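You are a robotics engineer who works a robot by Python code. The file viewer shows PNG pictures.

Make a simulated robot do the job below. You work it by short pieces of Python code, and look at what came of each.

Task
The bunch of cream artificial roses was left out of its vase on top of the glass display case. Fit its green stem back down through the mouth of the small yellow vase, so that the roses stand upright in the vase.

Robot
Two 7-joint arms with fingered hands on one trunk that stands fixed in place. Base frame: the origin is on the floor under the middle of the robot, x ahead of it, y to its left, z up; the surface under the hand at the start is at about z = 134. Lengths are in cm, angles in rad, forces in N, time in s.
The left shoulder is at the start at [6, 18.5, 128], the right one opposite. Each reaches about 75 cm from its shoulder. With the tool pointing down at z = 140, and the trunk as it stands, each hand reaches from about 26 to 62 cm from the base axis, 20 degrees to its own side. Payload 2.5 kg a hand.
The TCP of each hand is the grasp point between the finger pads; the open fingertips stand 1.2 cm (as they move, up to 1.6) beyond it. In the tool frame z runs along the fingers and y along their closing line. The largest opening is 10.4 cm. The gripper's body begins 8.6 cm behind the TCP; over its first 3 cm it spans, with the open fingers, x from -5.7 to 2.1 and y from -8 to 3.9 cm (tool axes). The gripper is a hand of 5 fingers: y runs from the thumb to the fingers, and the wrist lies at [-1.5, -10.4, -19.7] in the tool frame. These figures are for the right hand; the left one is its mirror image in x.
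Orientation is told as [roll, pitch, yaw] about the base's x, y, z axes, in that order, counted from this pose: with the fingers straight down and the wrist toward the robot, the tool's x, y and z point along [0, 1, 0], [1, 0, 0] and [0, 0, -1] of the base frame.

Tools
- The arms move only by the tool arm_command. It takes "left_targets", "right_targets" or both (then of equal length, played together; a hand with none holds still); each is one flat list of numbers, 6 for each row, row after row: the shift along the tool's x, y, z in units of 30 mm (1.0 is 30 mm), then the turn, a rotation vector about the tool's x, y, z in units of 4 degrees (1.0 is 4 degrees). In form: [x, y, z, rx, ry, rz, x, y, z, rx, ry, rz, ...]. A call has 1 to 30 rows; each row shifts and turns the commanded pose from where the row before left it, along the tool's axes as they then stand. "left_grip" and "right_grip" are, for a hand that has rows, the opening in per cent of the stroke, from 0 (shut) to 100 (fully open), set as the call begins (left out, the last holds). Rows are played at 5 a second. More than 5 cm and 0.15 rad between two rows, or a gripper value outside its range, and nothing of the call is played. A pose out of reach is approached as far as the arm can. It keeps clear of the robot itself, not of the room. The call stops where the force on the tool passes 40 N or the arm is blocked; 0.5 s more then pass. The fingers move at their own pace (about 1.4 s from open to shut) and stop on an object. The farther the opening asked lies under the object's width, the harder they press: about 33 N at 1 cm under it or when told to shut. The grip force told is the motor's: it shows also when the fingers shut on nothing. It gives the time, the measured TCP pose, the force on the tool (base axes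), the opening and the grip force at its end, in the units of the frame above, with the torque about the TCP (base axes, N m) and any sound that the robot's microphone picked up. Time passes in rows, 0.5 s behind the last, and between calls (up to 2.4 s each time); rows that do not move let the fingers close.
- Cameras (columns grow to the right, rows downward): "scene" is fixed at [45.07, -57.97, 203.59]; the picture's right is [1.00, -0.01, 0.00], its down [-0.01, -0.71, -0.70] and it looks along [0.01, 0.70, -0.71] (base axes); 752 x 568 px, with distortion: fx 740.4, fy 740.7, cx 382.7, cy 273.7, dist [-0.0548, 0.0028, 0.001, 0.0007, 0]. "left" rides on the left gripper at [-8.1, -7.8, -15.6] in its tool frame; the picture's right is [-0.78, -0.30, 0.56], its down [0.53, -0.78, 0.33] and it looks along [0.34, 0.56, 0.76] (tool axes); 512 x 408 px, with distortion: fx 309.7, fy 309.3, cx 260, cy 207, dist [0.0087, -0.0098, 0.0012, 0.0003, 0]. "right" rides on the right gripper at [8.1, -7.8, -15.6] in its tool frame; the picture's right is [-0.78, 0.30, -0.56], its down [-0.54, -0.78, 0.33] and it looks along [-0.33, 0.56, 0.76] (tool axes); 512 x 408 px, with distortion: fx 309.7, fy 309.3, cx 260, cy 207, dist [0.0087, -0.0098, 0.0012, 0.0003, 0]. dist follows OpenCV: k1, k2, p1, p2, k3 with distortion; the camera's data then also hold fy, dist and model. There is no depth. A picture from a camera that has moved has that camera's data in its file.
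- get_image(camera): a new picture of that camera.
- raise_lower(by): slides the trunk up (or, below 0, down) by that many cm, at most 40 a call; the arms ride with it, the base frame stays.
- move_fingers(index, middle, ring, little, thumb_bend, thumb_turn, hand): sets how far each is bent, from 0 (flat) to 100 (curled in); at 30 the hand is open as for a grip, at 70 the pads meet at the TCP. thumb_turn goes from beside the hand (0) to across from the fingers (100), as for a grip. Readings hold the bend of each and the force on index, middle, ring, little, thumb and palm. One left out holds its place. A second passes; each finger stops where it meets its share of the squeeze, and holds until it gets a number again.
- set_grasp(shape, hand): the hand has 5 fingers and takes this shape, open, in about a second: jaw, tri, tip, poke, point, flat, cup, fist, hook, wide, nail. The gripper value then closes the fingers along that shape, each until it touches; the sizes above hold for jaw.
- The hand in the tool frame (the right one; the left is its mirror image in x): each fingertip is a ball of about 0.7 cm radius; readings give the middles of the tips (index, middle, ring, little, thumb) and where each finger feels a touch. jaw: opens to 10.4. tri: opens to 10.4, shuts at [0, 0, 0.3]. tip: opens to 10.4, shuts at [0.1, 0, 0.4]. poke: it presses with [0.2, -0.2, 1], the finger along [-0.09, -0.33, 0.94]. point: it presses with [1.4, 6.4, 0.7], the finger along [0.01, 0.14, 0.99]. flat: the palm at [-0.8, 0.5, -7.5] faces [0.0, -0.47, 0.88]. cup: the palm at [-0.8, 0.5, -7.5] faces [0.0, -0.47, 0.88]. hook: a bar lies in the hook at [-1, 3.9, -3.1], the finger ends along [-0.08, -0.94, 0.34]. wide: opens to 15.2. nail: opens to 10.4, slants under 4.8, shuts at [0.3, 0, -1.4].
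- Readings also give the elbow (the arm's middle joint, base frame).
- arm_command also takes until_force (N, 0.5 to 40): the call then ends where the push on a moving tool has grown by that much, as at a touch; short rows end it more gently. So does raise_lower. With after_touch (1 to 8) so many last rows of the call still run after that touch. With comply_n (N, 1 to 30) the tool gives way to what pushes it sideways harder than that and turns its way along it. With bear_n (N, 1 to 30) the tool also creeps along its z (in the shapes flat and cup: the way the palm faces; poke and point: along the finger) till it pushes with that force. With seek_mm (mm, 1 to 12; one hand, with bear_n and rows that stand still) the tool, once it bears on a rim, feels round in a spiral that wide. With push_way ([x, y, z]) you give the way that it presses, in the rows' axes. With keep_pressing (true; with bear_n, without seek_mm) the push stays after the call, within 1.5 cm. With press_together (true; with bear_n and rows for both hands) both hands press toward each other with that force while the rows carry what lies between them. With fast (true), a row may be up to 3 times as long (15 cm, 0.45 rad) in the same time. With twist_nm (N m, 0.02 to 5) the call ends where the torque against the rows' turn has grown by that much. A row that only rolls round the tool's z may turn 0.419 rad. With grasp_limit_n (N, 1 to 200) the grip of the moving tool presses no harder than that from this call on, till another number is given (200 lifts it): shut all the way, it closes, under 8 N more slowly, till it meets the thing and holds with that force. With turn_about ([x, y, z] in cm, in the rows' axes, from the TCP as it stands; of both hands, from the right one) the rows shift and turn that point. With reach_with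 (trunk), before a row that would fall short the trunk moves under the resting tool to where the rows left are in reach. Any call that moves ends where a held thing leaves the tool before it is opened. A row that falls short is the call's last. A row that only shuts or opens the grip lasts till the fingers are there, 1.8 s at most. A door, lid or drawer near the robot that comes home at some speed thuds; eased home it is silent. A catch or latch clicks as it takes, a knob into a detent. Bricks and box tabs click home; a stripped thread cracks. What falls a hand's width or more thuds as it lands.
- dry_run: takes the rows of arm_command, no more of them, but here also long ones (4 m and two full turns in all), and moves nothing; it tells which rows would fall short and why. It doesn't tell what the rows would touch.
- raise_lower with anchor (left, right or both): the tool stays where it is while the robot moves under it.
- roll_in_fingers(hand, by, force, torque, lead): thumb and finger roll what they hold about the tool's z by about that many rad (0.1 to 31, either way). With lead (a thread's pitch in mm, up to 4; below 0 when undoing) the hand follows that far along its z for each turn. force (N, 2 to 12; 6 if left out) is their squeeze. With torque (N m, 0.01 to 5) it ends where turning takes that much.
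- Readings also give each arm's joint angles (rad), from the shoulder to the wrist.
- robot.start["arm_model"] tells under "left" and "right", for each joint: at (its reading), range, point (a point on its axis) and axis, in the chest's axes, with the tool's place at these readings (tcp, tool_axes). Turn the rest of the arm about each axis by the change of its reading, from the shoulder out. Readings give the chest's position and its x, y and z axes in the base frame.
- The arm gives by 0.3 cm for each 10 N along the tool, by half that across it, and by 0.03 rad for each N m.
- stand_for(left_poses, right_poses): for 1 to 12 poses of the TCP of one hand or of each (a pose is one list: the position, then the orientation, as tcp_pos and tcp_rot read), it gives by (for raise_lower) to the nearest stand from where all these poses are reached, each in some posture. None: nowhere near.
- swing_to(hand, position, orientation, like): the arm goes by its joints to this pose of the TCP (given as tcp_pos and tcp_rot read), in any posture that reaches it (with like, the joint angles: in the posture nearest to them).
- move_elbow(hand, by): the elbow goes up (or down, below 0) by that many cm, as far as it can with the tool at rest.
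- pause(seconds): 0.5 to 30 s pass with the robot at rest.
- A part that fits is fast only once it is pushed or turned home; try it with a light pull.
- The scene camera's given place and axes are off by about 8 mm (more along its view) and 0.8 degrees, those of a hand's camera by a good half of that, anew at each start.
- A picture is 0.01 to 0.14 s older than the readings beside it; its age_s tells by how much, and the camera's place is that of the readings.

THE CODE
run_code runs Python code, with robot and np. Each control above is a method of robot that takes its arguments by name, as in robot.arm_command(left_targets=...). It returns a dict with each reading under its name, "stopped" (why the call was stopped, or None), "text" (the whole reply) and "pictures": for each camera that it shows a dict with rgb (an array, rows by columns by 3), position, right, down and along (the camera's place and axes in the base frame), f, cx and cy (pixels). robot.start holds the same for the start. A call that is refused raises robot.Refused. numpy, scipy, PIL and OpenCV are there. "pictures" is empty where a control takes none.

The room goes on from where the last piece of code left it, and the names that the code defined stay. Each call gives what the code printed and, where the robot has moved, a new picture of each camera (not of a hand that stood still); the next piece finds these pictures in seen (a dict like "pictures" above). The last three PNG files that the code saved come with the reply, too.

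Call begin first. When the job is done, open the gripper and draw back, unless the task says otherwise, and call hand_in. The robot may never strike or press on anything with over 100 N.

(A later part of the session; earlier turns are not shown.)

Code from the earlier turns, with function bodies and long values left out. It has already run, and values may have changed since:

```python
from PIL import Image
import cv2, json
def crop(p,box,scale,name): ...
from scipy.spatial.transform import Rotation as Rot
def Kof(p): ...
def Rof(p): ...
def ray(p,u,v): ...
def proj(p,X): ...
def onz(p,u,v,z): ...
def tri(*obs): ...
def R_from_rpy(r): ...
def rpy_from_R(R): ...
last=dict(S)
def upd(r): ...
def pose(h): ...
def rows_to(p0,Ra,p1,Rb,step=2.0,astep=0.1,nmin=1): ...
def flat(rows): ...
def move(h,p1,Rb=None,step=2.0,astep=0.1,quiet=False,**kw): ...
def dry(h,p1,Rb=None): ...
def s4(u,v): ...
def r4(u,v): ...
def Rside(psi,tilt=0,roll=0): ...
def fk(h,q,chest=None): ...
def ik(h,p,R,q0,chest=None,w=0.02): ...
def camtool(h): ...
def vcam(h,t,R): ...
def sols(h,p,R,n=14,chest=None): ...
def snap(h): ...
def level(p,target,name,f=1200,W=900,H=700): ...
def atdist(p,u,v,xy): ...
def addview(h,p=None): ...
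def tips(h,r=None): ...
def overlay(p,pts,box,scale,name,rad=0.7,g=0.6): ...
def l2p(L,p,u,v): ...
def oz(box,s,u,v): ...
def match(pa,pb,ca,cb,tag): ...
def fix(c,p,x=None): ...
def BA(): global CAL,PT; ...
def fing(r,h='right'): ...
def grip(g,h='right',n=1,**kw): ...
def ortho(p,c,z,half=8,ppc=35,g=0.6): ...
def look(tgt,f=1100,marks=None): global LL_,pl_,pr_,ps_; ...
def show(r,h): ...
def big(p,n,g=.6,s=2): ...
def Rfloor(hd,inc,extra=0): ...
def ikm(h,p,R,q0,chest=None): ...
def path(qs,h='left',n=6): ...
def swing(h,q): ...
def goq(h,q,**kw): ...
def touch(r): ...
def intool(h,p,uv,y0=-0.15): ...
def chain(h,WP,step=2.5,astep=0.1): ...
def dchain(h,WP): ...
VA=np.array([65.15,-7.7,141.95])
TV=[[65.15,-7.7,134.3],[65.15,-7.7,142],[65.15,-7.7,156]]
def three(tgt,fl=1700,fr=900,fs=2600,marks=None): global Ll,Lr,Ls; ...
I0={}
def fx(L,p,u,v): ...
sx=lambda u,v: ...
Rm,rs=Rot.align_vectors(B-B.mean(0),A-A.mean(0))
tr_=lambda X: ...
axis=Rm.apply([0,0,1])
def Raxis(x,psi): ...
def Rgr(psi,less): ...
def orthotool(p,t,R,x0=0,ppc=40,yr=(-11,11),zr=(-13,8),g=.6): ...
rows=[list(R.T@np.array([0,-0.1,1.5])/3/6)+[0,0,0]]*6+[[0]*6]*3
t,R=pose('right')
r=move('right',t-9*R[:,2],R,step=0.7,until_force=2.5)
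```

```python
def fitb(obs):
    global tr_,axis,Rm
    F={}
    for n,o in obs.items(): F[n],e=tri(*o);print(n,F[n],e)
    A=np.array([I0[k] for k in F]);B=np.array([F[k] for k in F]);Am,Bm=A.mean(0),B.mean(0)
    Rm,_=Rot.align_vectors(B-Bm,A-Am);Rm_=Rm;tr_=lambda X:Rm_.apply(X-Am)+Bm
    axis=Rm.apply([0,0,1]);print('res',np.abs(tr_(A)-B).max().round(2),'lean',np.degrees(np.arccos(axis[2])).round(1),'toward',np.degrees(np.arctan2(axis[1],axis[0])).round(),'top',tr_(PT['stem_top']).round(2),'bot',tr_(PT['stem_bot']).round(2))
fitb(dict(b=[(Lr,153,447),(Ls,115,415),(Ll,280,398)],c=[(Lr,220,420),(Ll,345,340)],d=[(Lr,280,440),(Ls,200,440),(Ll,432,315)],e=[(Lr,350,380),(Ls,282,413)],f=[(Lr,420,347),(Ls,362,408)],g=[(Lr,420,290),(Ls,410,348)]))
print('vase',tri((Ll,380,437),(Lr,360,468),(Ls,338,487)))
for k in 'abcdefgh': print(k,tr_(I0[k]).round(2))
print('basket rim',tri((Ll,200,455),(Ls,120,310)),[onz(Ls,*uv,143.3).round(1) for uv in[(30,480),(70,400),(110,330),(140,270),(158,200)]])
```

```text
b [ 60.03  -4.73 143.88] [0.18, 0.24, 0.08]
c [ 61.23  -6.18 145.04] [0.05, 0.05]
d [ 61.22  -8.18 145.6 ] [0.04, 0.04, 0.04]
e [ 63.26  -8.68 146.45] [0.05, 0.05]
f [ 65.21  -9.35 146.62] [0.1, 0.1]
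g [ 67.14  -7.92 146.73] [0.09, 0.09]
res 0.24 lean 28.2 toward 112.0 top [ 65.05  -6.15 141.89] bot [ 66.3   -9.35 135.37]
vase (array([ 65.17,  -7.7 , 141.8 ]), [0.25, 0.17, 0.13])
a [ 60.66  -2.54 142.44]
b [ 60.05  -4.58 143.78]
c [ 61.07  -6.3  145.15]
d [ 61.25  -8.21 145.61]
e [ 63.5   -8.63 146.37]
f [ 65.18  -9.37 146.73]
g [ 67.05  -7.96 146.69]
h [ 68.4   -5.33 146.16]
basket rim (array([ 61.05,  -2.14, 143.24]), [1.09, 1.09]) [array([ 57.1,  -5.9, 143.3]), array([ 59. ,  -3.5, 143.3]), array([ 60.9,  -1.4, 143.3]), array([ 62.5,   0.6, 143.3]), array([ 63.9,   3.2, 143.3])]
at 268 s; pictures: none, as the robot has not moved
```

```python
pb_=(tr_(I0['b'])+np.array([60.03,-4.73,143.88]))/2;ph_=tr_(I0['h']);print('h seen',proj(Ls,[ph_]),proj(Lr,[ph_]))
y=ph_-pb_;y/=np.linalg.norm(y)
z=Rside(80,20)[:,2]
yy=y-z*(z@y);yy/=np.linalg.norm(yy);RH=np.array([np.cross(yy,z),yy,z]).T
RH=RH@Rot.from_euler('z',np.radians(-5)).as_matrix()
GH=pb_-RH@np.array([0.65,-4.0,-0.3])
print(GH.round(2),RH.round(2))
for k in 'abcdefgh': print(k,(RH.T@(tr_(I0[k])-GH)).round(2))
print('thumb tip',GH+RH@np.array([0.3,-6.4,0]),'vase top in tool',(RH.T@(VA-GH)).round(1))
r=upd(robot.move_fingers(index=15,middle=16,ring=10,little=10,thumb_bend=25,thumb_turn=98,hand='right'));r=upd(robot.pause(seconds=1));fing(r)
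d=dchain('right',[(GH-9.5*RH[:,2],RH),(GH,RH)]);print(d)
```

```text
h seen [[414.90885175 282.73389667]] [[373.33164245 257.32580662]]
[ 64.04  -4.78 144.53] [[-0.3   0.94  0.16]
 [ 0.38 -0.04  0.93]
 [ 0.87  0.34 -0.34]]
a [ 0.05 -3.98  2.23]
b [ 0.63 -4.01 -0.21]
c [ 0.87 -2.52 -2.1 ]
d [ 0.5  -2.12 -4.  ]
e [ 0.31  0.27 -4.28]
f [-0.16  2.   -4.82]
g [-0.23  3.68 -3.19]
h [-0.11  4.67 -0.36]
thumb tip [ 57.94269609  -4.41624218 142.59872387] vase top in tool [-3.7  0.3 -1.6]
fingers w 12.93 bend [14.0, 16.0, 10.0, 11.0, 21.0, 97.0] 
 tips [[0.87, 7.84, -0.89], [-1.1, 8.2, -0.16], [-3.13, 8.69, -1.31], [-5.04, 7.03, -3.0], [0.25, -6.35, -0.01]] F [0.0, 0.0, 0.0, 0.0, 0.0, 0.1]
(4, 'every row is in reach')
at 270 s; pictures: scene
```

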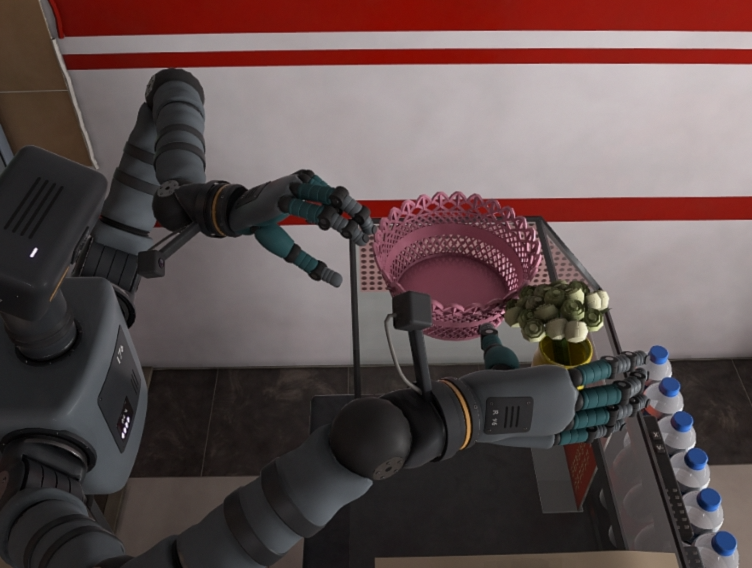

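```python
z=Rside(73,20)[:,2]
yy=y-z*(z@y);yy/=np.linalg.norm(yy);RH=np.array([np.cross(yy,z),yy,z]).T
RH=RH@Rot.from_euler('z',np.radians(-6)).as_matrix()
GH=pb_-RH@np.array([0.65,-4.0,-0.1])
for k in 'abcdefgh': print(k,(RH.T@(tr_(I0[k])-GH)).round(2))
d=dchain('right',[(GH-9.5*RH[:,2],RH),(GH,RH)]);print(d)
if 'every' in d[1]:
    r=move('right',GH-9.5*RH[:,2],RH,step=0.8,astep=0.05)
    r=move('right',GH-3*RH[:,2],RH,step=0.6,until_force=2.5);fing(r)
three([64,-5.5,144],fl=1600,fr=750,marks=np.r_[tips('right')[[0,1,4]],[pb_,ph_]])
```

```text
a [ 0.16 -4.26  2.45]
b [ 0.64 -4.02 -0.01]
c [ 0.76 -2.34 -1.74]
d [ 0.29 -1.75 -3.57]
e [ 0.06  0.66 -3.59]
f [-0.47  2.42 -3.92]
g [-0.49  3.92 -2.12]
h [-0.25  4.61  0.79]
(4, 'every row is in reach')
t 272.4 stop None heard None | {'tcp_pos': [61.37, -13.92, 147.91], 'tcp_rot': [1.192, -0.401, -0.141], 'contact_force': [-0.1, 1.2, -0.3], 'gripper_width': 12.93, 'joint angles': [1.95, 0.778, -1.375, 1.072, 2.217, -0.665, 0.501], 'elbow': [24.88, -36.05, 136.45]}
t 275.6 stop None heard None | {'tcp_pos': [63.13, -8.01, 145.84], 'tcp_rot': [1.187, -0.411, -0.139], 'contact_force': [0.3, 0.1, 0.7], 'gripper_width': 12.93, 'joint angles': [1.944, 0.679, -1.473, 1.117, 2.159, -0.501, 0.595], 'elbow': [26.7, -33.68, 136.86]}
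fingers w 12.93 bend [14.0, 16.0, 10.0, 11.0, 21.0, 97.0] 
 tips [[0.87, 7.84, -0.89], [-1.1, 8.2, -0.16], [-3.13, 8.69, -1.31], [-5.04, 7.03, -3.0], [0.25, -6.35, -0.01]] F [0.0, 0.1, 0.0, 0.0, 0.1, 0.0]
at 276 s; pictures: scene, right, a.png
```

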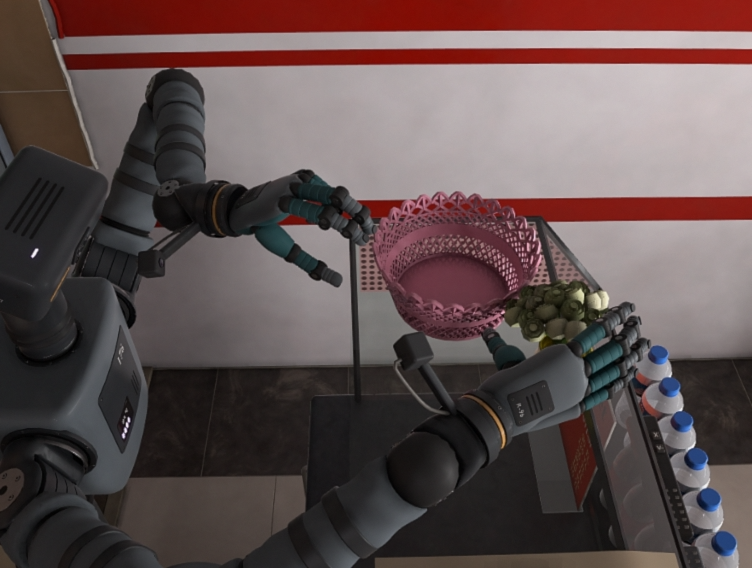

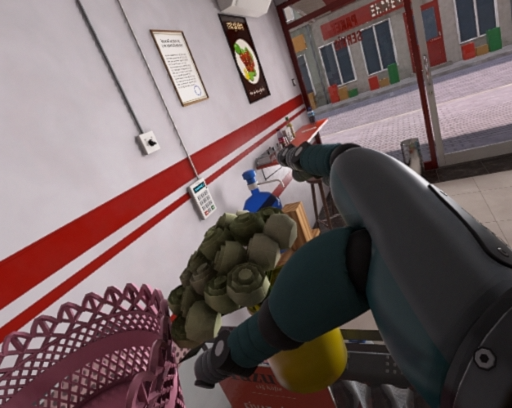

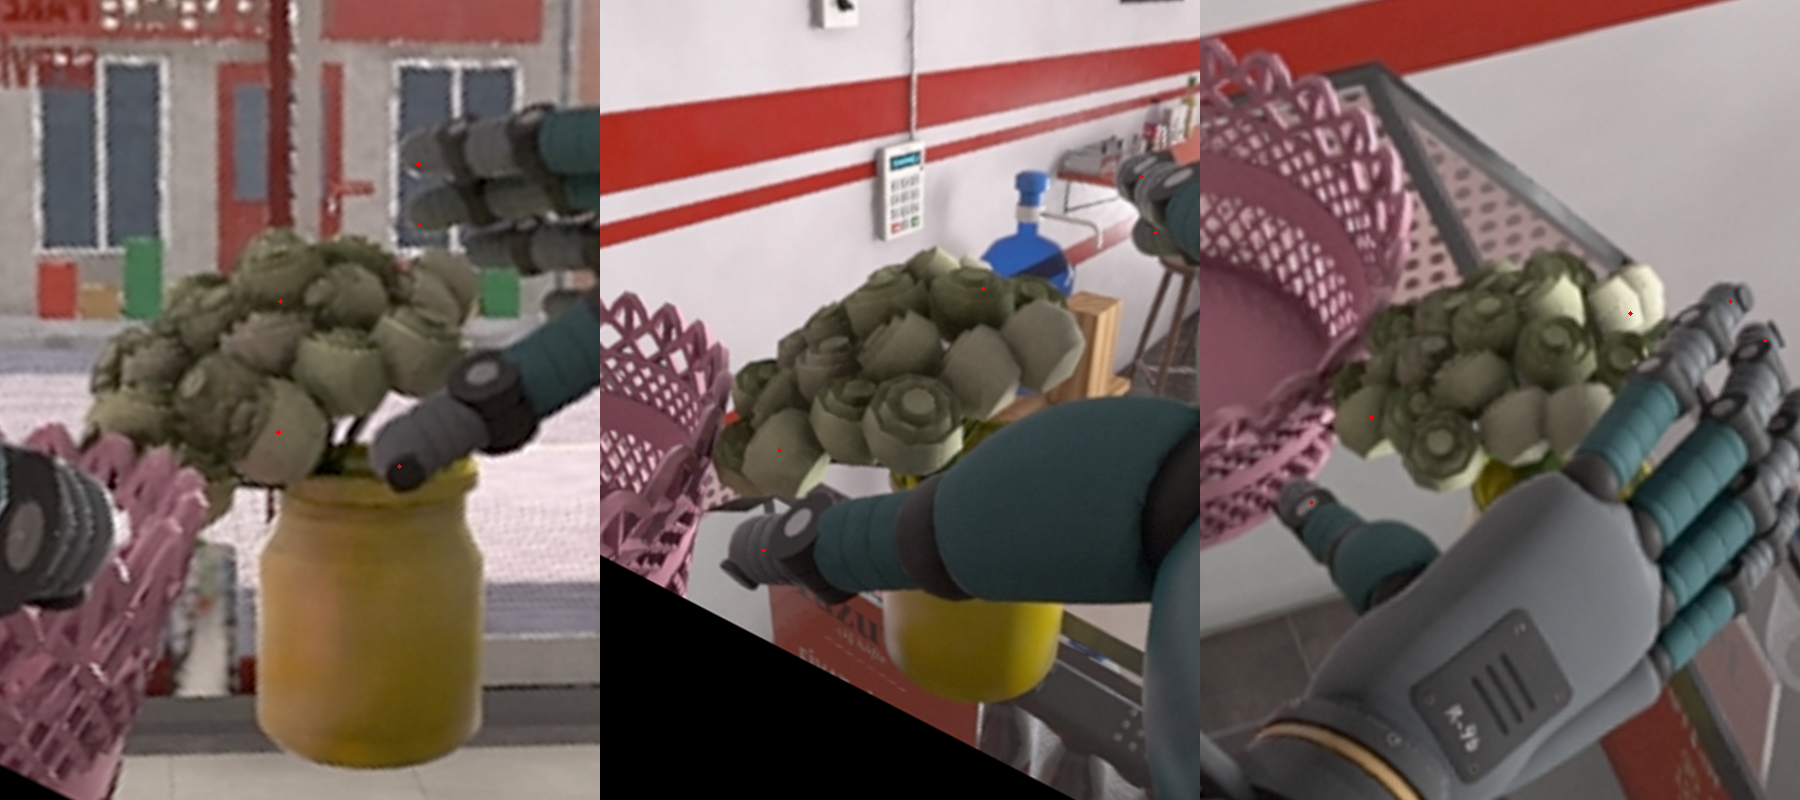

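```python
r=move('right',GH,RH,step=0.5,until_force=2.5);fing(r);touch(r)
r=upd(robot.arm_command(right_targets=[0,0.06,0,0,0,0]*2+[0]*12));show(r,'right');fing(r);touch(r)
r=upd(robot.move_fingers(index=23,middle=25,hand='right'));fing(r);touch(r)
three([64,-5.5,144],fl=1600,fr=750,marks=np.r_[tips('right')[[0,1,4]],[pb_,ph_]])
```

```text
t 277.4 stop None heard None | {'tcp_pos': [64.01, -5.3, 144.95], 'tcp_rot': [1.185, -0.414, -0.139], 'contact_force': [-0.3, 0.3, 0.5], 'gripper_width': 12.93, 'joint angles': [1.948, 0.621, -1.536, 1.114, 2.152, -0.426, 0.632], 'elbow': [27.52, -32.55, 137.03]}
fingers w 12.93 bend [14.0, 16.0, 10.0, 11.0, 21.0, 97.0] 
 tips [[0.87, 7.84, -0.89], [-1.1, 8.2, -0.16], [-3.13, 8.69, -1.31], [-5.04, 7.03, -3.0], [0.25, -6.35, -0.01]] F [0.0, 0.0, 0.0, 0.1, 0.1, 0.0]
[]
t 279.0 stop None heard None | {'tcp_pos': [64.18, -5.62, 145.07], 'tcp_rot': [1.185, -0.41, -0.138], 'contact_force': [-0.2, 0.7, -0.9], 'gripper_width': 12.94, 'joint angles': [1.943, 0.611, -1.52, 1.091, 2.157, -0.442, 0.614], 'elbow': [27.6, -32.4, 137.29]}
fingers w 12.94 bend [14.0, 16.0, 10.0, 11.0, 21.0, 97.0] 
 tips [[0.87, 7.84, -0.89], [-1.1, 8.2, -0.16], [-3.13, 8.69, -1.31], [-5.04, 7.03, -3.0], [0.28, -6.46, -0.03]] F [0.0, 0.0, 0.1, 0.0, 0.1, 0.0]
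['left_mean force: [0.07, -0.06, 0.13]', 'right_mean force: [-0.03, 0.03, -0.03]']
fingers w 11.78 bend [24.0, 25.0, 10.0, 11.0, 20.0, 97.0] 
 tips [[0.7, 6.82, -0.14], [-1.02, 6.82, 0.24], [-3.13, 8.69, -1.31], [-5.04, 7.03, -3.0], [0.31, -6.43, -0.06]] F [0.0, 0.0, 0.1, 0.0, 0.0, 0.1]
['left_mean force: [0.33, -0.06, -0.05]', 'right_mean force: [-0.17, -0.16, 0.05]']
at 280 s; pictures: scene, right, a.png
```

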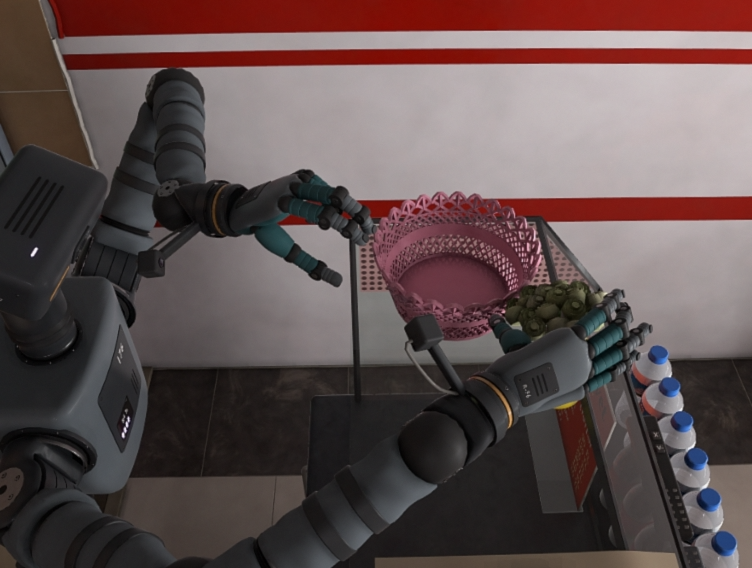

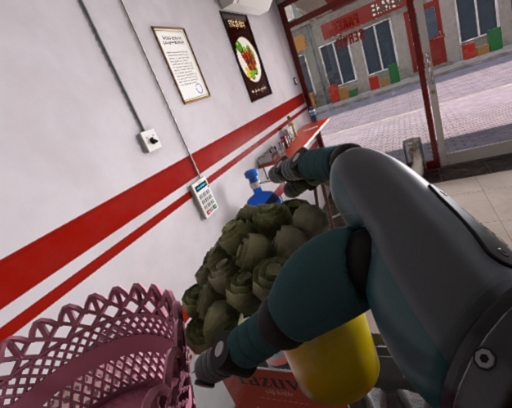

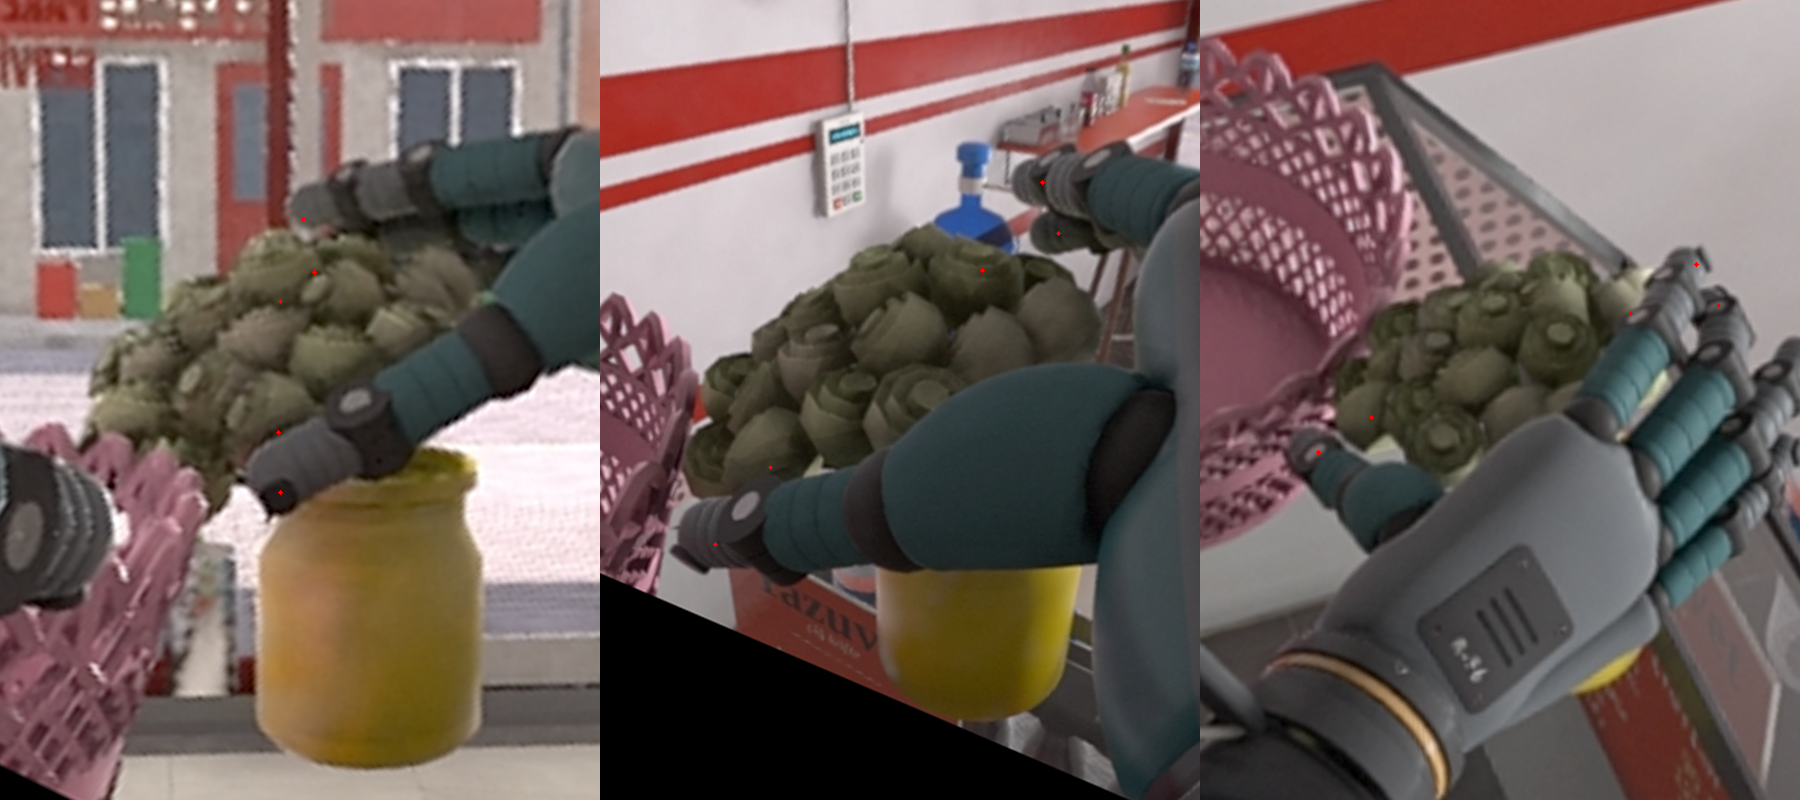

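```python
r=upd(robot.arm_command(right_targets=[0]*6,grasp_limit_n=8))
for b in (29,33,37,41):
    r=upd(robot.move_fingers(index=b,middle=b+1,hand='right'));r=upd(robot.pause(seconds=0.7));fing(r);touch(r)
    if r['right_finger forces'][4]>1.5: break
three([64,-5.5,144],fl=1600,fr=750,marks=np.r_[tips('right')[[0,1,4]],[pb_,ph_]])
```

```text
fingers w 10.8 bend [29.0, 30.0, 10.0, 11.0, 16.0, 95.0] 
 tips [[0.61, 5.98, 0.25], [-1.12, 5.95, 0.41], [-3.13, 8.69, -1.31], [-5.04, 7.03, -3.0], [0.38, -6.36, 0.04]] F [0.0, 0.0, 0.0, 0.1, 0.3, 0.0]
['left_mean force: [0.17, -0.08, 0.06]', 'right_mean force: [-0.27, -0.1, 0.18]']
fingers w 10.2 bend [32.0, 33.0, 10.0, 11.0, 16.0, 96.0] 
 tips [[0.58, 5.44, 0.36], [-1.13, 5.58, 0.36], [-3.13, 8.69, -1.31], [-5.04, 7.03, -3.0], [0.34, -6.14, 0.12]] F [0.1, 0.5, 0.0, 0.0, 1.0, 0.1]
['left_mean force: [-0.06, 0.02, -0.02]', 'right_mean force: [0.01, 0.03, 0.47]', 'right_touch: [-, [-1.43, 5.05, 0.42], -, -, [-0.2, -5.6, -0.44]]']
fingers w 10.1 bend [33.0, 36.0, 10.0, 11.0, 20.0, 94.0] 
 tips [[0.59, 5.43, 0.4], [-1.19, 5.12, 0.41], [-3.13, 8.69, -1.31], [-5.04, 7.03, -3.0], [0.57, -6.23, 0.11]] F [0.1, 1.7, 0.1, 0.0, 1.1, 0.0]
['left_mean force: [0.08, -0.19, 0.3]', 'right_mean force: [0.42, 0.06, 1.66]', 'right_touch: [-, [-1.46, 4.61, 0.42], -, -, [-0.03, -5.7, -0.39]]']
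fingers w 10.22 bend [33.0, 38.0, 10.0, 11.0, 19.0, 94.0] 
 tips [[0.59, 5.43, 0.4], [-0.9, 4.91, 0.35], [-3.13, 8.69, -1.31], [-5.04, 7.03, -3.0], [0.64, -6.33, 0.1]] F [0.0, 1.2, 0.0, 0.0, 1.1, 0.0]
['left_mean force: [-0.25, 0.06, -0.05]', 'right_mean force: [0.08, 0.11, 0.65]', 'right_touch: [-, [-1.39, 4.54, 0.41], -, -, [-0.03, -5.71, -0.39]]']
at 288 s; pictures: scene, right, a.png
```

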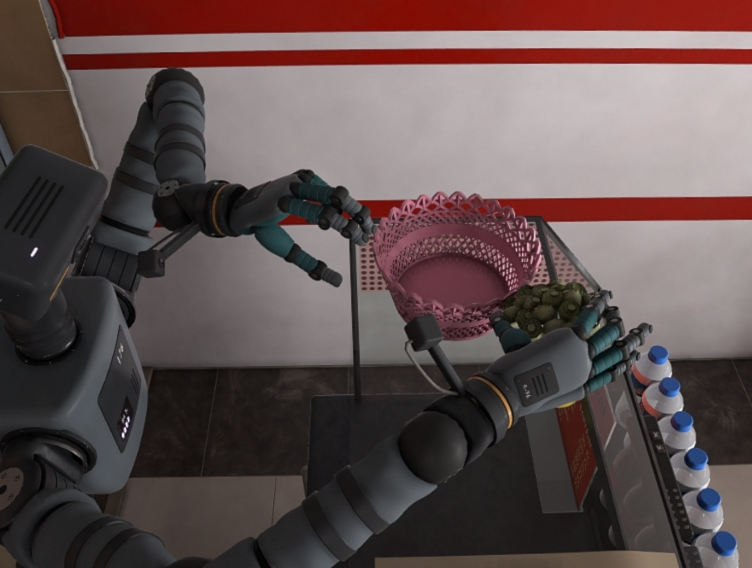

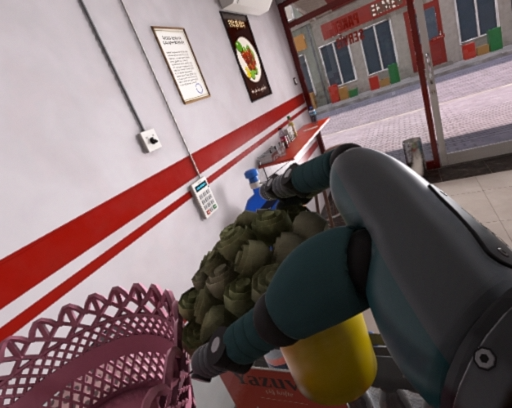

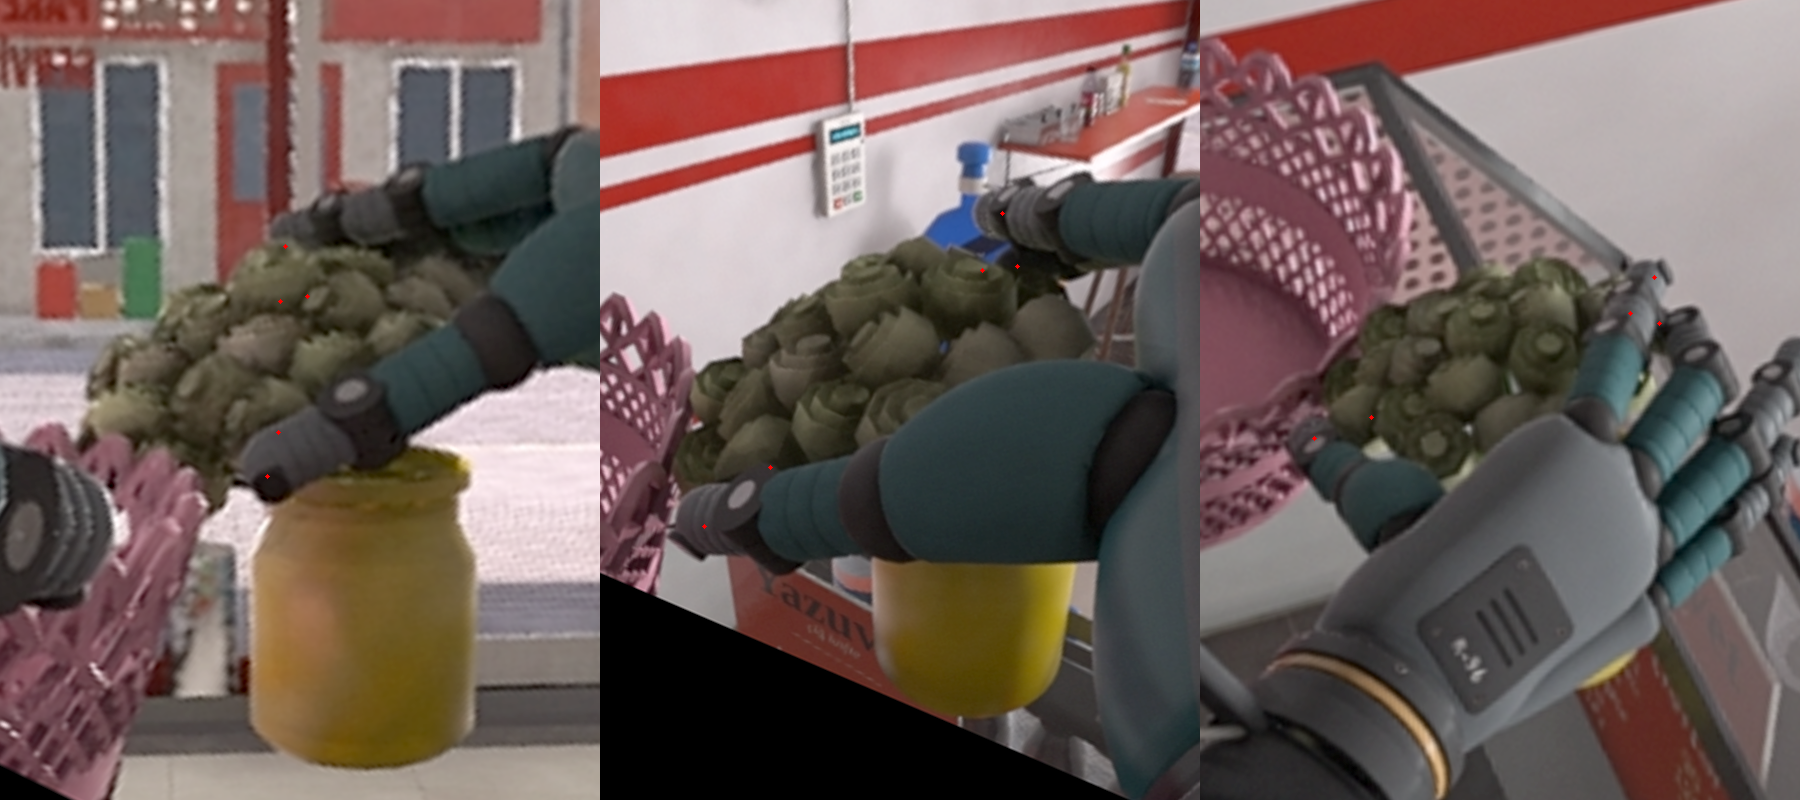

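```python
r=upd(robot.arm_command(right_targets=[0]*6,grasp_limit_n=40))
r=upd(robot.move_fingers(index=15,middle=14,thumb_bend=18,thumb_turn=98,hand='right'));r=upd(robot.pause(seconds=1));fing(r)
t,R=pose('right')
r=move('right',t-11*R[:,2],R,step=0.7,until_force=2.5)
for fin in (([42,-4,146.5],Rside(-16,14,-90)),([42,-3,147],Rside(-20,15,-90))):
    c=vcam('left',*fin);d=dchain('left',[fin]);print(c['position'].round(1),proj(c,TV).round().tolist(),d)
    if 'every' in d[1]:
        r=move('left',*fin,step=1.0,astep=0.05);break
three([65,-5.5,142],fl=1700,fr=1000,fs=3000)
```

```text
fingers w 13.04 bend [17.0, 14.0, 10.0, 11.0, 20.0, 97.0] 
 tips [[0.88, 7.61, -0.65], [-1.16, 8.55, -0.45], [-3.13, 8.69, -1.31], [-5.04, 7.03, -3.0], [0.36, -7.02, -0.27]] F [0.0, 0.1, 0.0, 0.0, 0.1, 0.0]
t 296.2 stop None heard None | {'tcp_pos': [61.26, -15.31, 148.76], 'tcp_rot': [1.187, -0.412, -0.138], 'contact_force': [-0.5, 0.1, 0.0], 'gripper_width': 13.11, 'joint angles': [1.977, 0.78, -1.389, 1.023, 2.265, -0.707, 0.443], 'elbow': [24.6, -36.09, 137.06]}
[ 23.5  -7.  142.5] [[381.0, 363.0], [346.0, 300.0], [294.0, 206.0]] (1, 'every row is in reach')
t 298.4 stop None heard None | {'tcp_pos': [41.9, -3.97, 146.43], 'tcp_rot': [-0.012, -1.328, -0.27], 'contact_force': [-0.2, 1.7, -1.1], 'gripper_width': 7.35, 'joint angles': [2.545, 0.426, -1.815, 2.323, -2.78, 1.517, -1.124], 'elbow': [20.67, 27.93, 149.14]}
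at 298 s; pictures: scene, right, left, a.png
```

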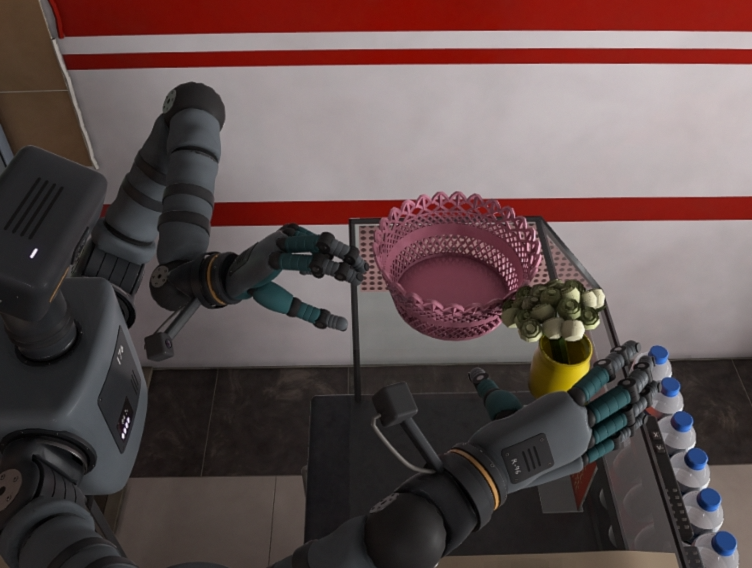

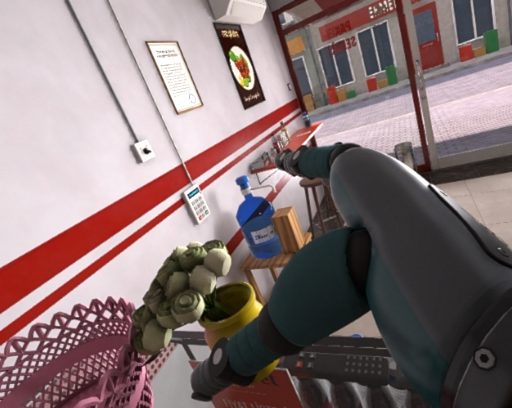

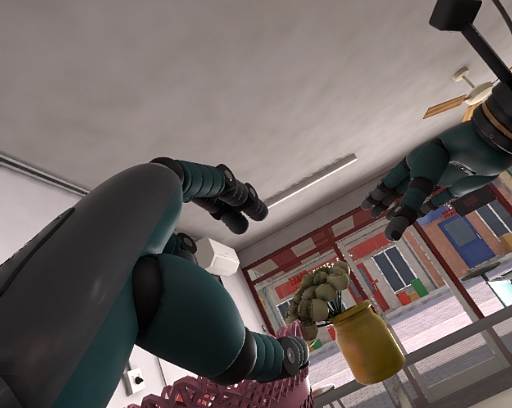

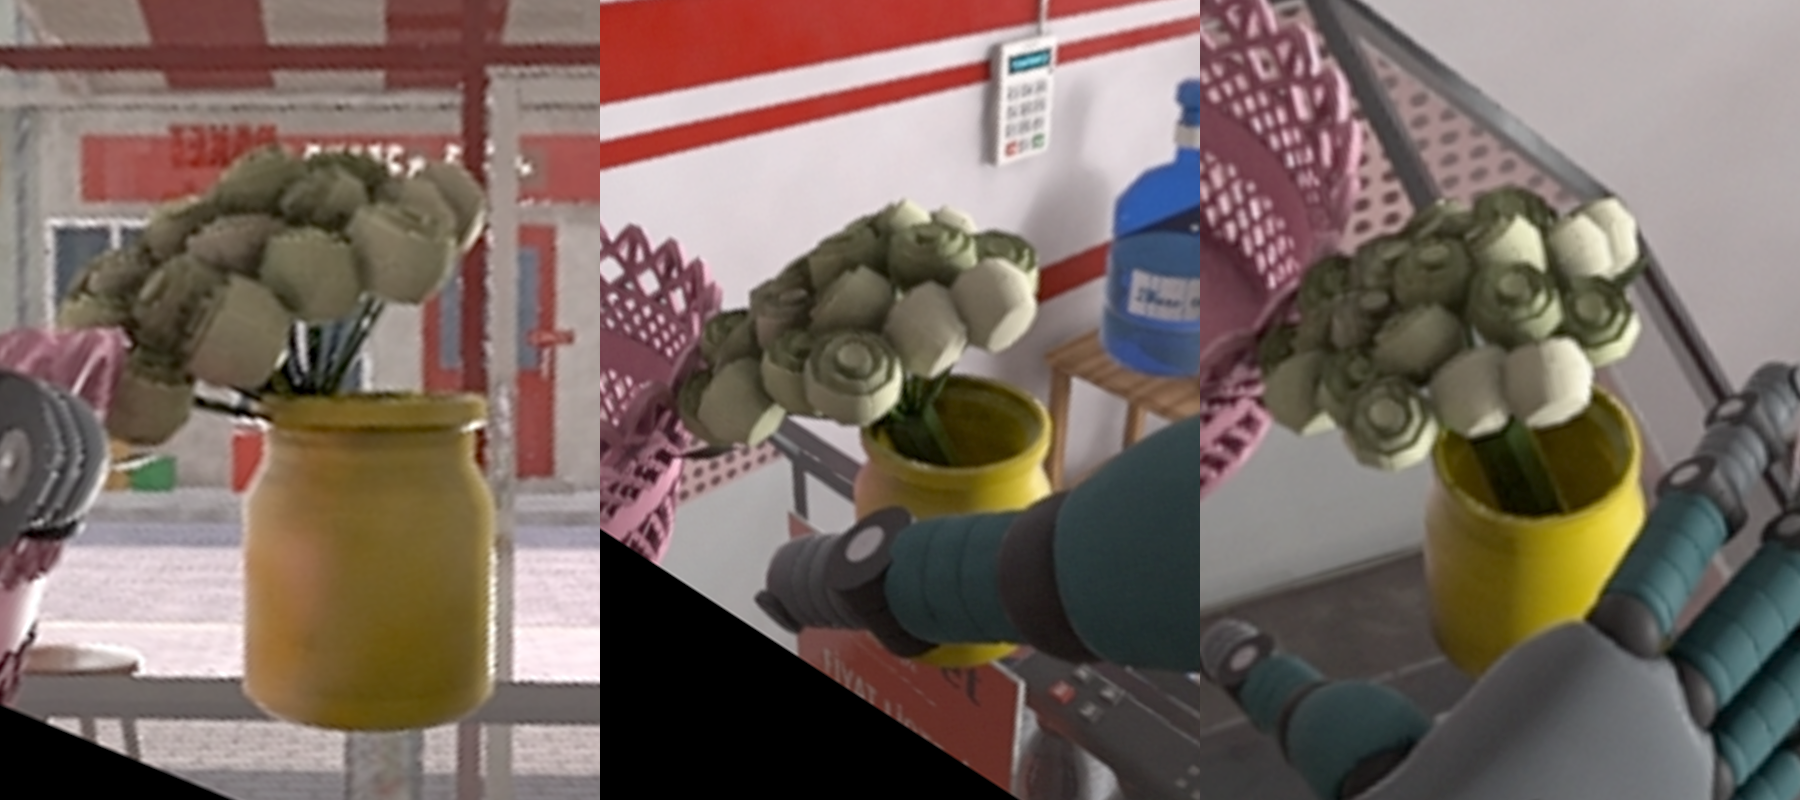

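```python
print(I0)
print(pose('right'),pose('left'))
```

```text
{'a': array([ 44.75, -11.98, 144.53]), 'b': array([ 45.78, -14.24, 144.93]), 'c': array([ 47.94, -15.29, 145.2 ]), 'd': array([ 49.18, -16.76, 144.74]), 'e': array([ 51.45, -15.93, 144.82]), 'f': array([ 53.26, -15.59, 144.51]), 'g': array([ 54.03, -13.39, 144.76]), 'h': array([ 53.62, -10.45, 145.2 ])}
(array([ 61.34, -15.32, 148.75]), array([[-0.31627115,  0.90761039,  0.27607233],
       [ 0.42196187, -0.12605143,  0.89780801],
       [ 0.84965919,  0.40044277, -0.34311055]])) (array([ 41.9 ,  -3.97, 146.43]), array([[ 0.277938  ,  0.23170775,  0.93223494],
       [ 0.96059468, -0.064127  , -0.2704544 ],
       [-0.00288495,  0.97066948, -0.24040056]]))
at 298 s; pictures: none, as the robot has not moved
```

```python
three([64,-6,143],fl=1700,fr=600,fs=2600)
Image.fromarray(np.asarray(snap('scene')['rgb']).astype(np.uint8)).save('b.png')
Image.fromarray(np.hstack([np.asarray(snap('left')['rgb']),np.asarray(snap('right')['rgb'])]).astype(np.uint8)).resize((2048,816),Image.BICUBIC).save('c.png')
```

```text
at 298 s; pictures: a.png, b.png
```

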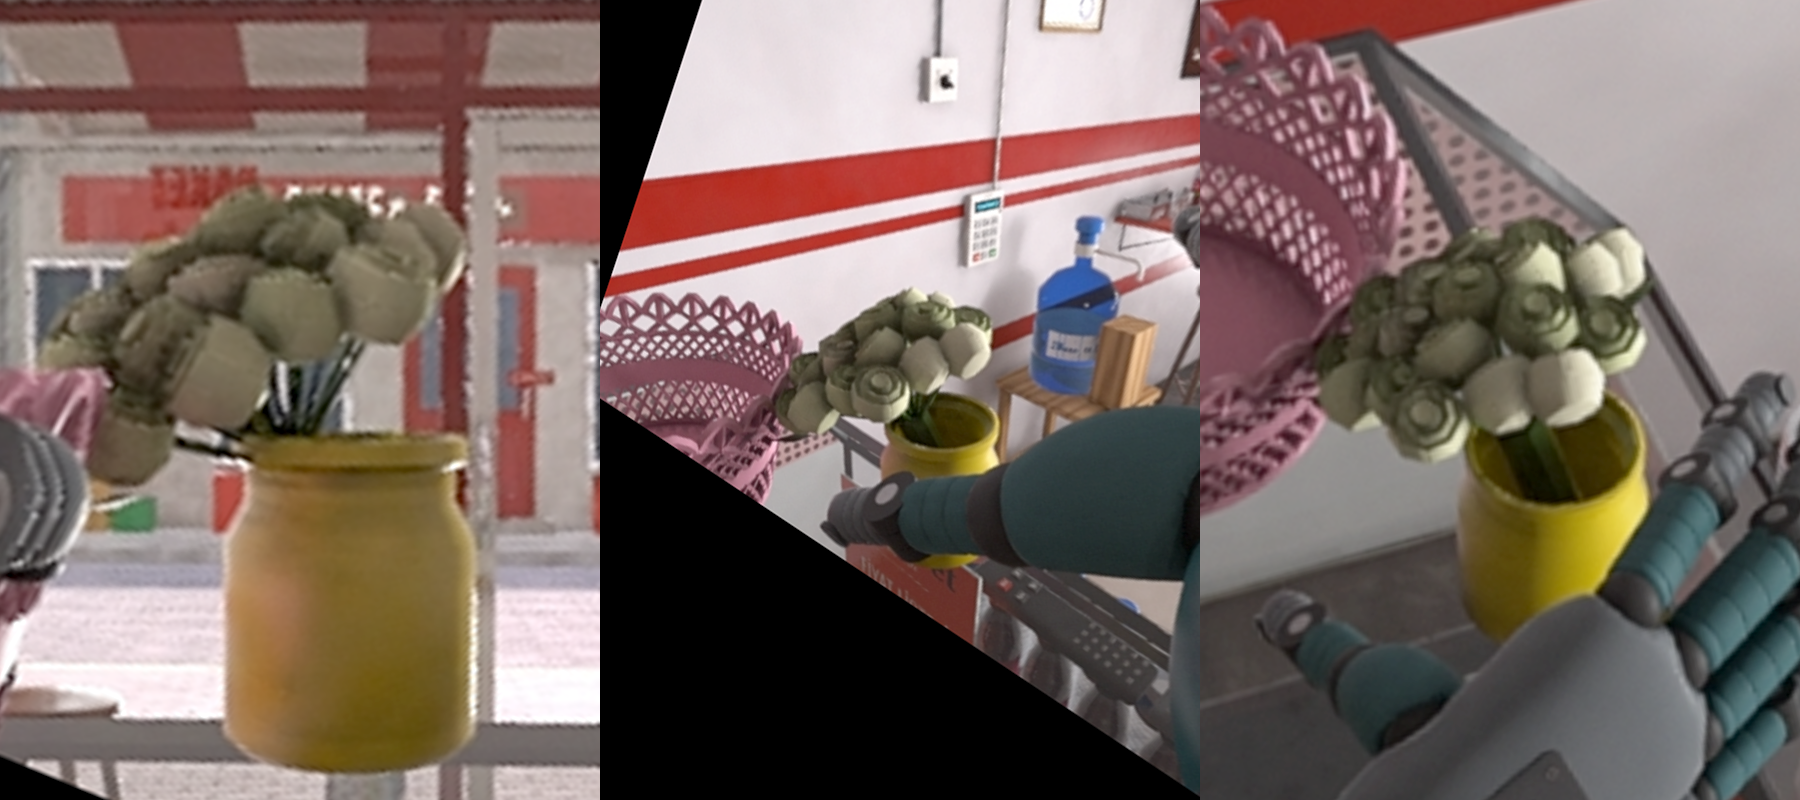

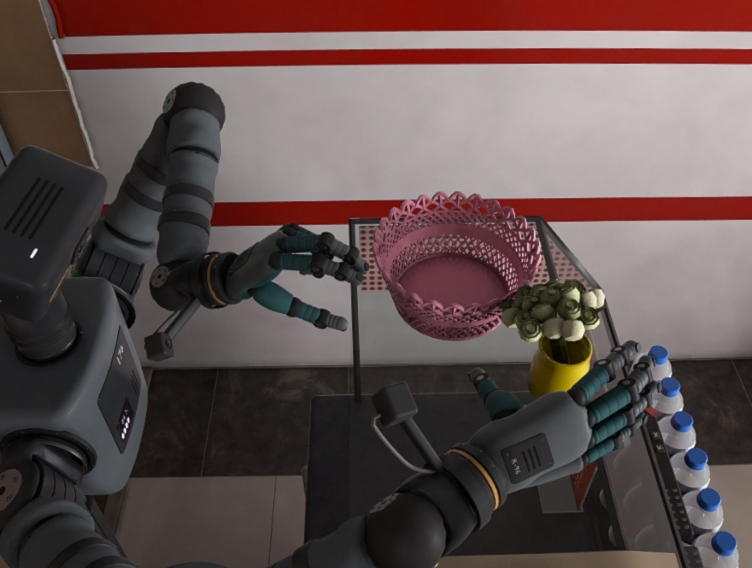

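```python
print(PT)
ims=[L['rgb'].copy() for L in(Ll,Lr,Ls)]
for im,L in zip(ims,(Ll,Lr,Ls)):
    for k,X in I0.items():
        uv=proj(L,tr_(X))[0]
        cv2.circle(im,tuple(int(x) for x in uv),3,(255,0,0),-1);cv2.putText(im,k,(int(uv[0])+4,int(uv[1])),0,0.7,(255,255,0),2)
    for k in('stem_top','stem_bot'):
        uv=proj(L,tr_(PT[k]))[0];cv2.circle(im,tuple(int(x) for x in uv),3,(0,255,255),-1)
    for a in np.arange(0,6.28,.3):
        uv=proj(L,np.array([65.1+2.8*np.cos(a),-7.4+2.8*np.sin(a),141.95]))[0];cv2.circle(im,tuple(int(x) for x in uv),1,(0,0,255),-1)
Image.fromarray(np.hstack(ims)).save('a.png')
```

```text
{'stem_top': array([ 49.69917853, -11.9809977 , 141.67633272]), 'stem_bot': array([ 49.62453076, -12.00372397, 134.30443046]), 'vase_top': array([ 65.17932489,  -7.63417037, 141.94655092]), 'f0': array([ 49.28452868, -17.13266747, 145.40260086]), 'f1': array([ 48.3223755 , -15.53775176, 145.8696177 ]), 'f2': array([ 50.68384957, -12.98479232, 147.30509707]), 'f3': array([ 48.79916412, -11.9422805 , 147.31874158]), 'f4': array([ 49.42055637, -10.3873447 , 146.9962    ]), 'f5': array([ 48.31093622, -13.50593555, 146.75815916]), 'f6': array([ 51.60110863,  -9.8609199 , 146.87807389]), 'f7': array([ 51.31577979, -11.91738369, 147.43206633]), 'f8': array([ 52.67164943, -14.02219321, 146.66338924]), 'mat': array([ 44.52167692, -26.94391647, 134.3217747 ]), 'fe': array([-15.37169713,  34.91512442,   1.20878221]), 'ft': array([-9.09420487, 32.97119107,  4.313236  ]), 'c1': array([-7.87697642, 58.23256833,  0.09218503]), 'c2': array([15.13313236, 57.92424799,  0.07260737])}
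at 298 s; pictures: a.png
```

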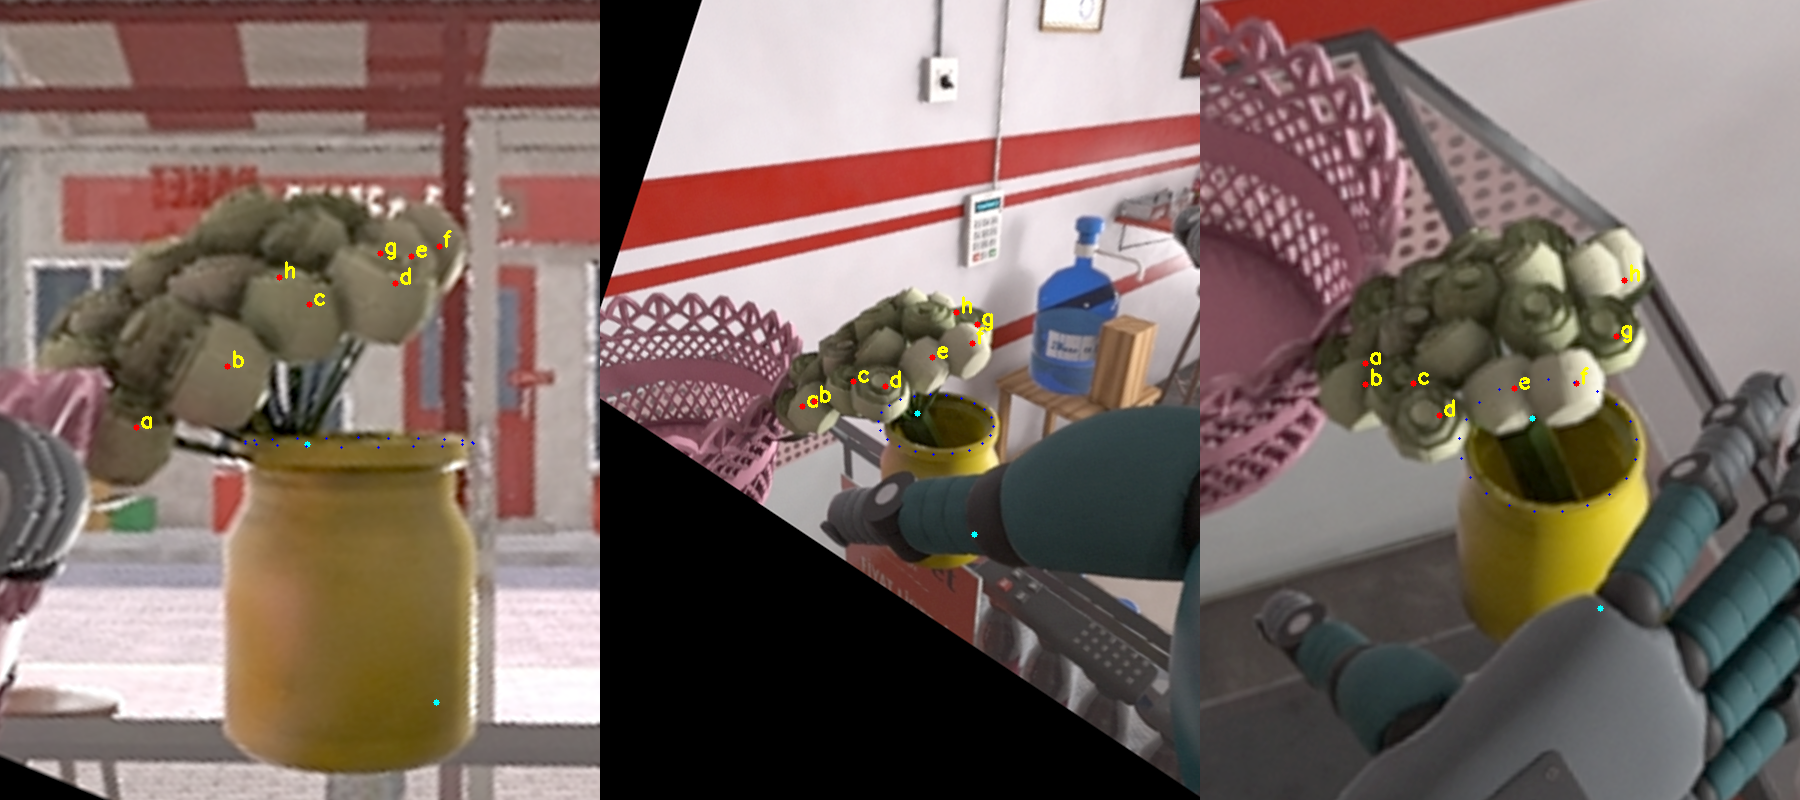

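```python
fitb(dict(b=[(Lr,205,410),(Ls,152,392),(Ll,215,370)],c=[(Lr,245,385),(Ls,200,385),(Ll,290,312)],d=[(Lr,280,393),(Ls,230,420),(Ll,383,293)],e=[(Lr,323,365),(Ls,298,395)],f=[(Lr,364,350),(Ls,365,385)],g=[(Ls,412,333),(Lr,372,325)]))
print({k:tr_(v).round(1) for k,v in I0.items()})
print(tri((Ll,352,441),(Lr,341,420),(Ls,355,445)))
fing(last)
print(last['right_elbow'],last['right_joint angles'])
print(robot.start['arm_model']['right'])
```

```text
b [ 59.59  -4.45 143.57] [0.09, 0.08, 0.17]
c [ 60.77  -5.95 144.93] [0.05, 0.06, 0.07]
d [ 61.04  -8.   145.33] [0.08, 0.04, 0.1]
e [ 63.02  -8.52 146.13] [0.03, 0.03]
f [ 64.94  -9.08 146.43] [0.02, 0.02]
g [ 67.    -7.67 146.59] [0.01, 0.01]
res 0.24 lean 27.0 toward 117.0 top [ 64.77  -5.76 141.74] bot [ 66.2   -8.74 135.15]
{'a': array([ 60.3,  -2.3, 142.3]), 'b': array([ 59.7,  -4.4, 143.6]), 'c': array([ 60.8,  -6.1, 144.9]), 'd': array([ 61. ,  -8. , 145.3]), 'e': array([ 63.2,  -8.4, 146.1]), 'f': array([ 64.9,  -9.1, 146.5]), 'g': array([ 66.8,  -7.6, 146.5]), 'h': array([ 68. ,  -5. , 146.1])}
(array([ 65.39,  -7.35, 141.91]), [0.13, 0.08, 0.12])
fingers w 13.14 bend [16.0, 14.0, 10.0, 11.0, 20.0, 97.0] 
 tips [[0.77, 7.79, -0.66], [-1.16, 8.55, -0.45], [-3.13, 8.69, -1.31], [-5.04, 7.03, -3.0], [0.36, -7.02, -0.27]] F [0.0, 0.1, 0.0, 0.1, 0.0, 0.0]
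[24.41, -35.9, 136.76] [1.977, 0.78, -1.389, 1.025, 2.265, -0.707, 0.445]
{'at': [2.65918, 0.43389, -1.5584, 0.54297, 1.61251, -2.01376, 0.12182], 'range': [[-1.15192, 2.96706], [-0.40143, 2.56563], [-2.56563, 2.56563], [0.03491, 2.51327], [-2.86234, 2.86234], [-2.00713, 2.00713], [-3.00197, 3.00197]], 'point': [[5.67, -12.4, 0.02], [5.67, -18.42, 0.02], [9.06, -21.82, 6.54], [17.34, -27.95, 22.52], [21.16, -29.04, 29.92], [29.02, -27.14, 45.26], [32.35, -27.14, 40.89]], 'axis': [[0.0, -1.0, 0.0006], [0.8871, -0.0003, -0.4616], [0.4188, -0.42, 0.8051], [-0.8894, -0.0109, 0.4569], [0.4532, 0.1094, 0.8847], [0.0967, -0.9926, 0.0732], [0.6064, 0.0005, -0.7951]], 'slides': [False, False, False, False, False, False, False], 'tcp': [39.57, -25.63, 25.6], 'tool_axes': [[-0.0001, 1.0, 0.0005], [1.0, 0.0001, 0.0058], [0.0058, 0.0005, -1.0]]}
at 298 s; pictures: none, as the robot has not moved
```

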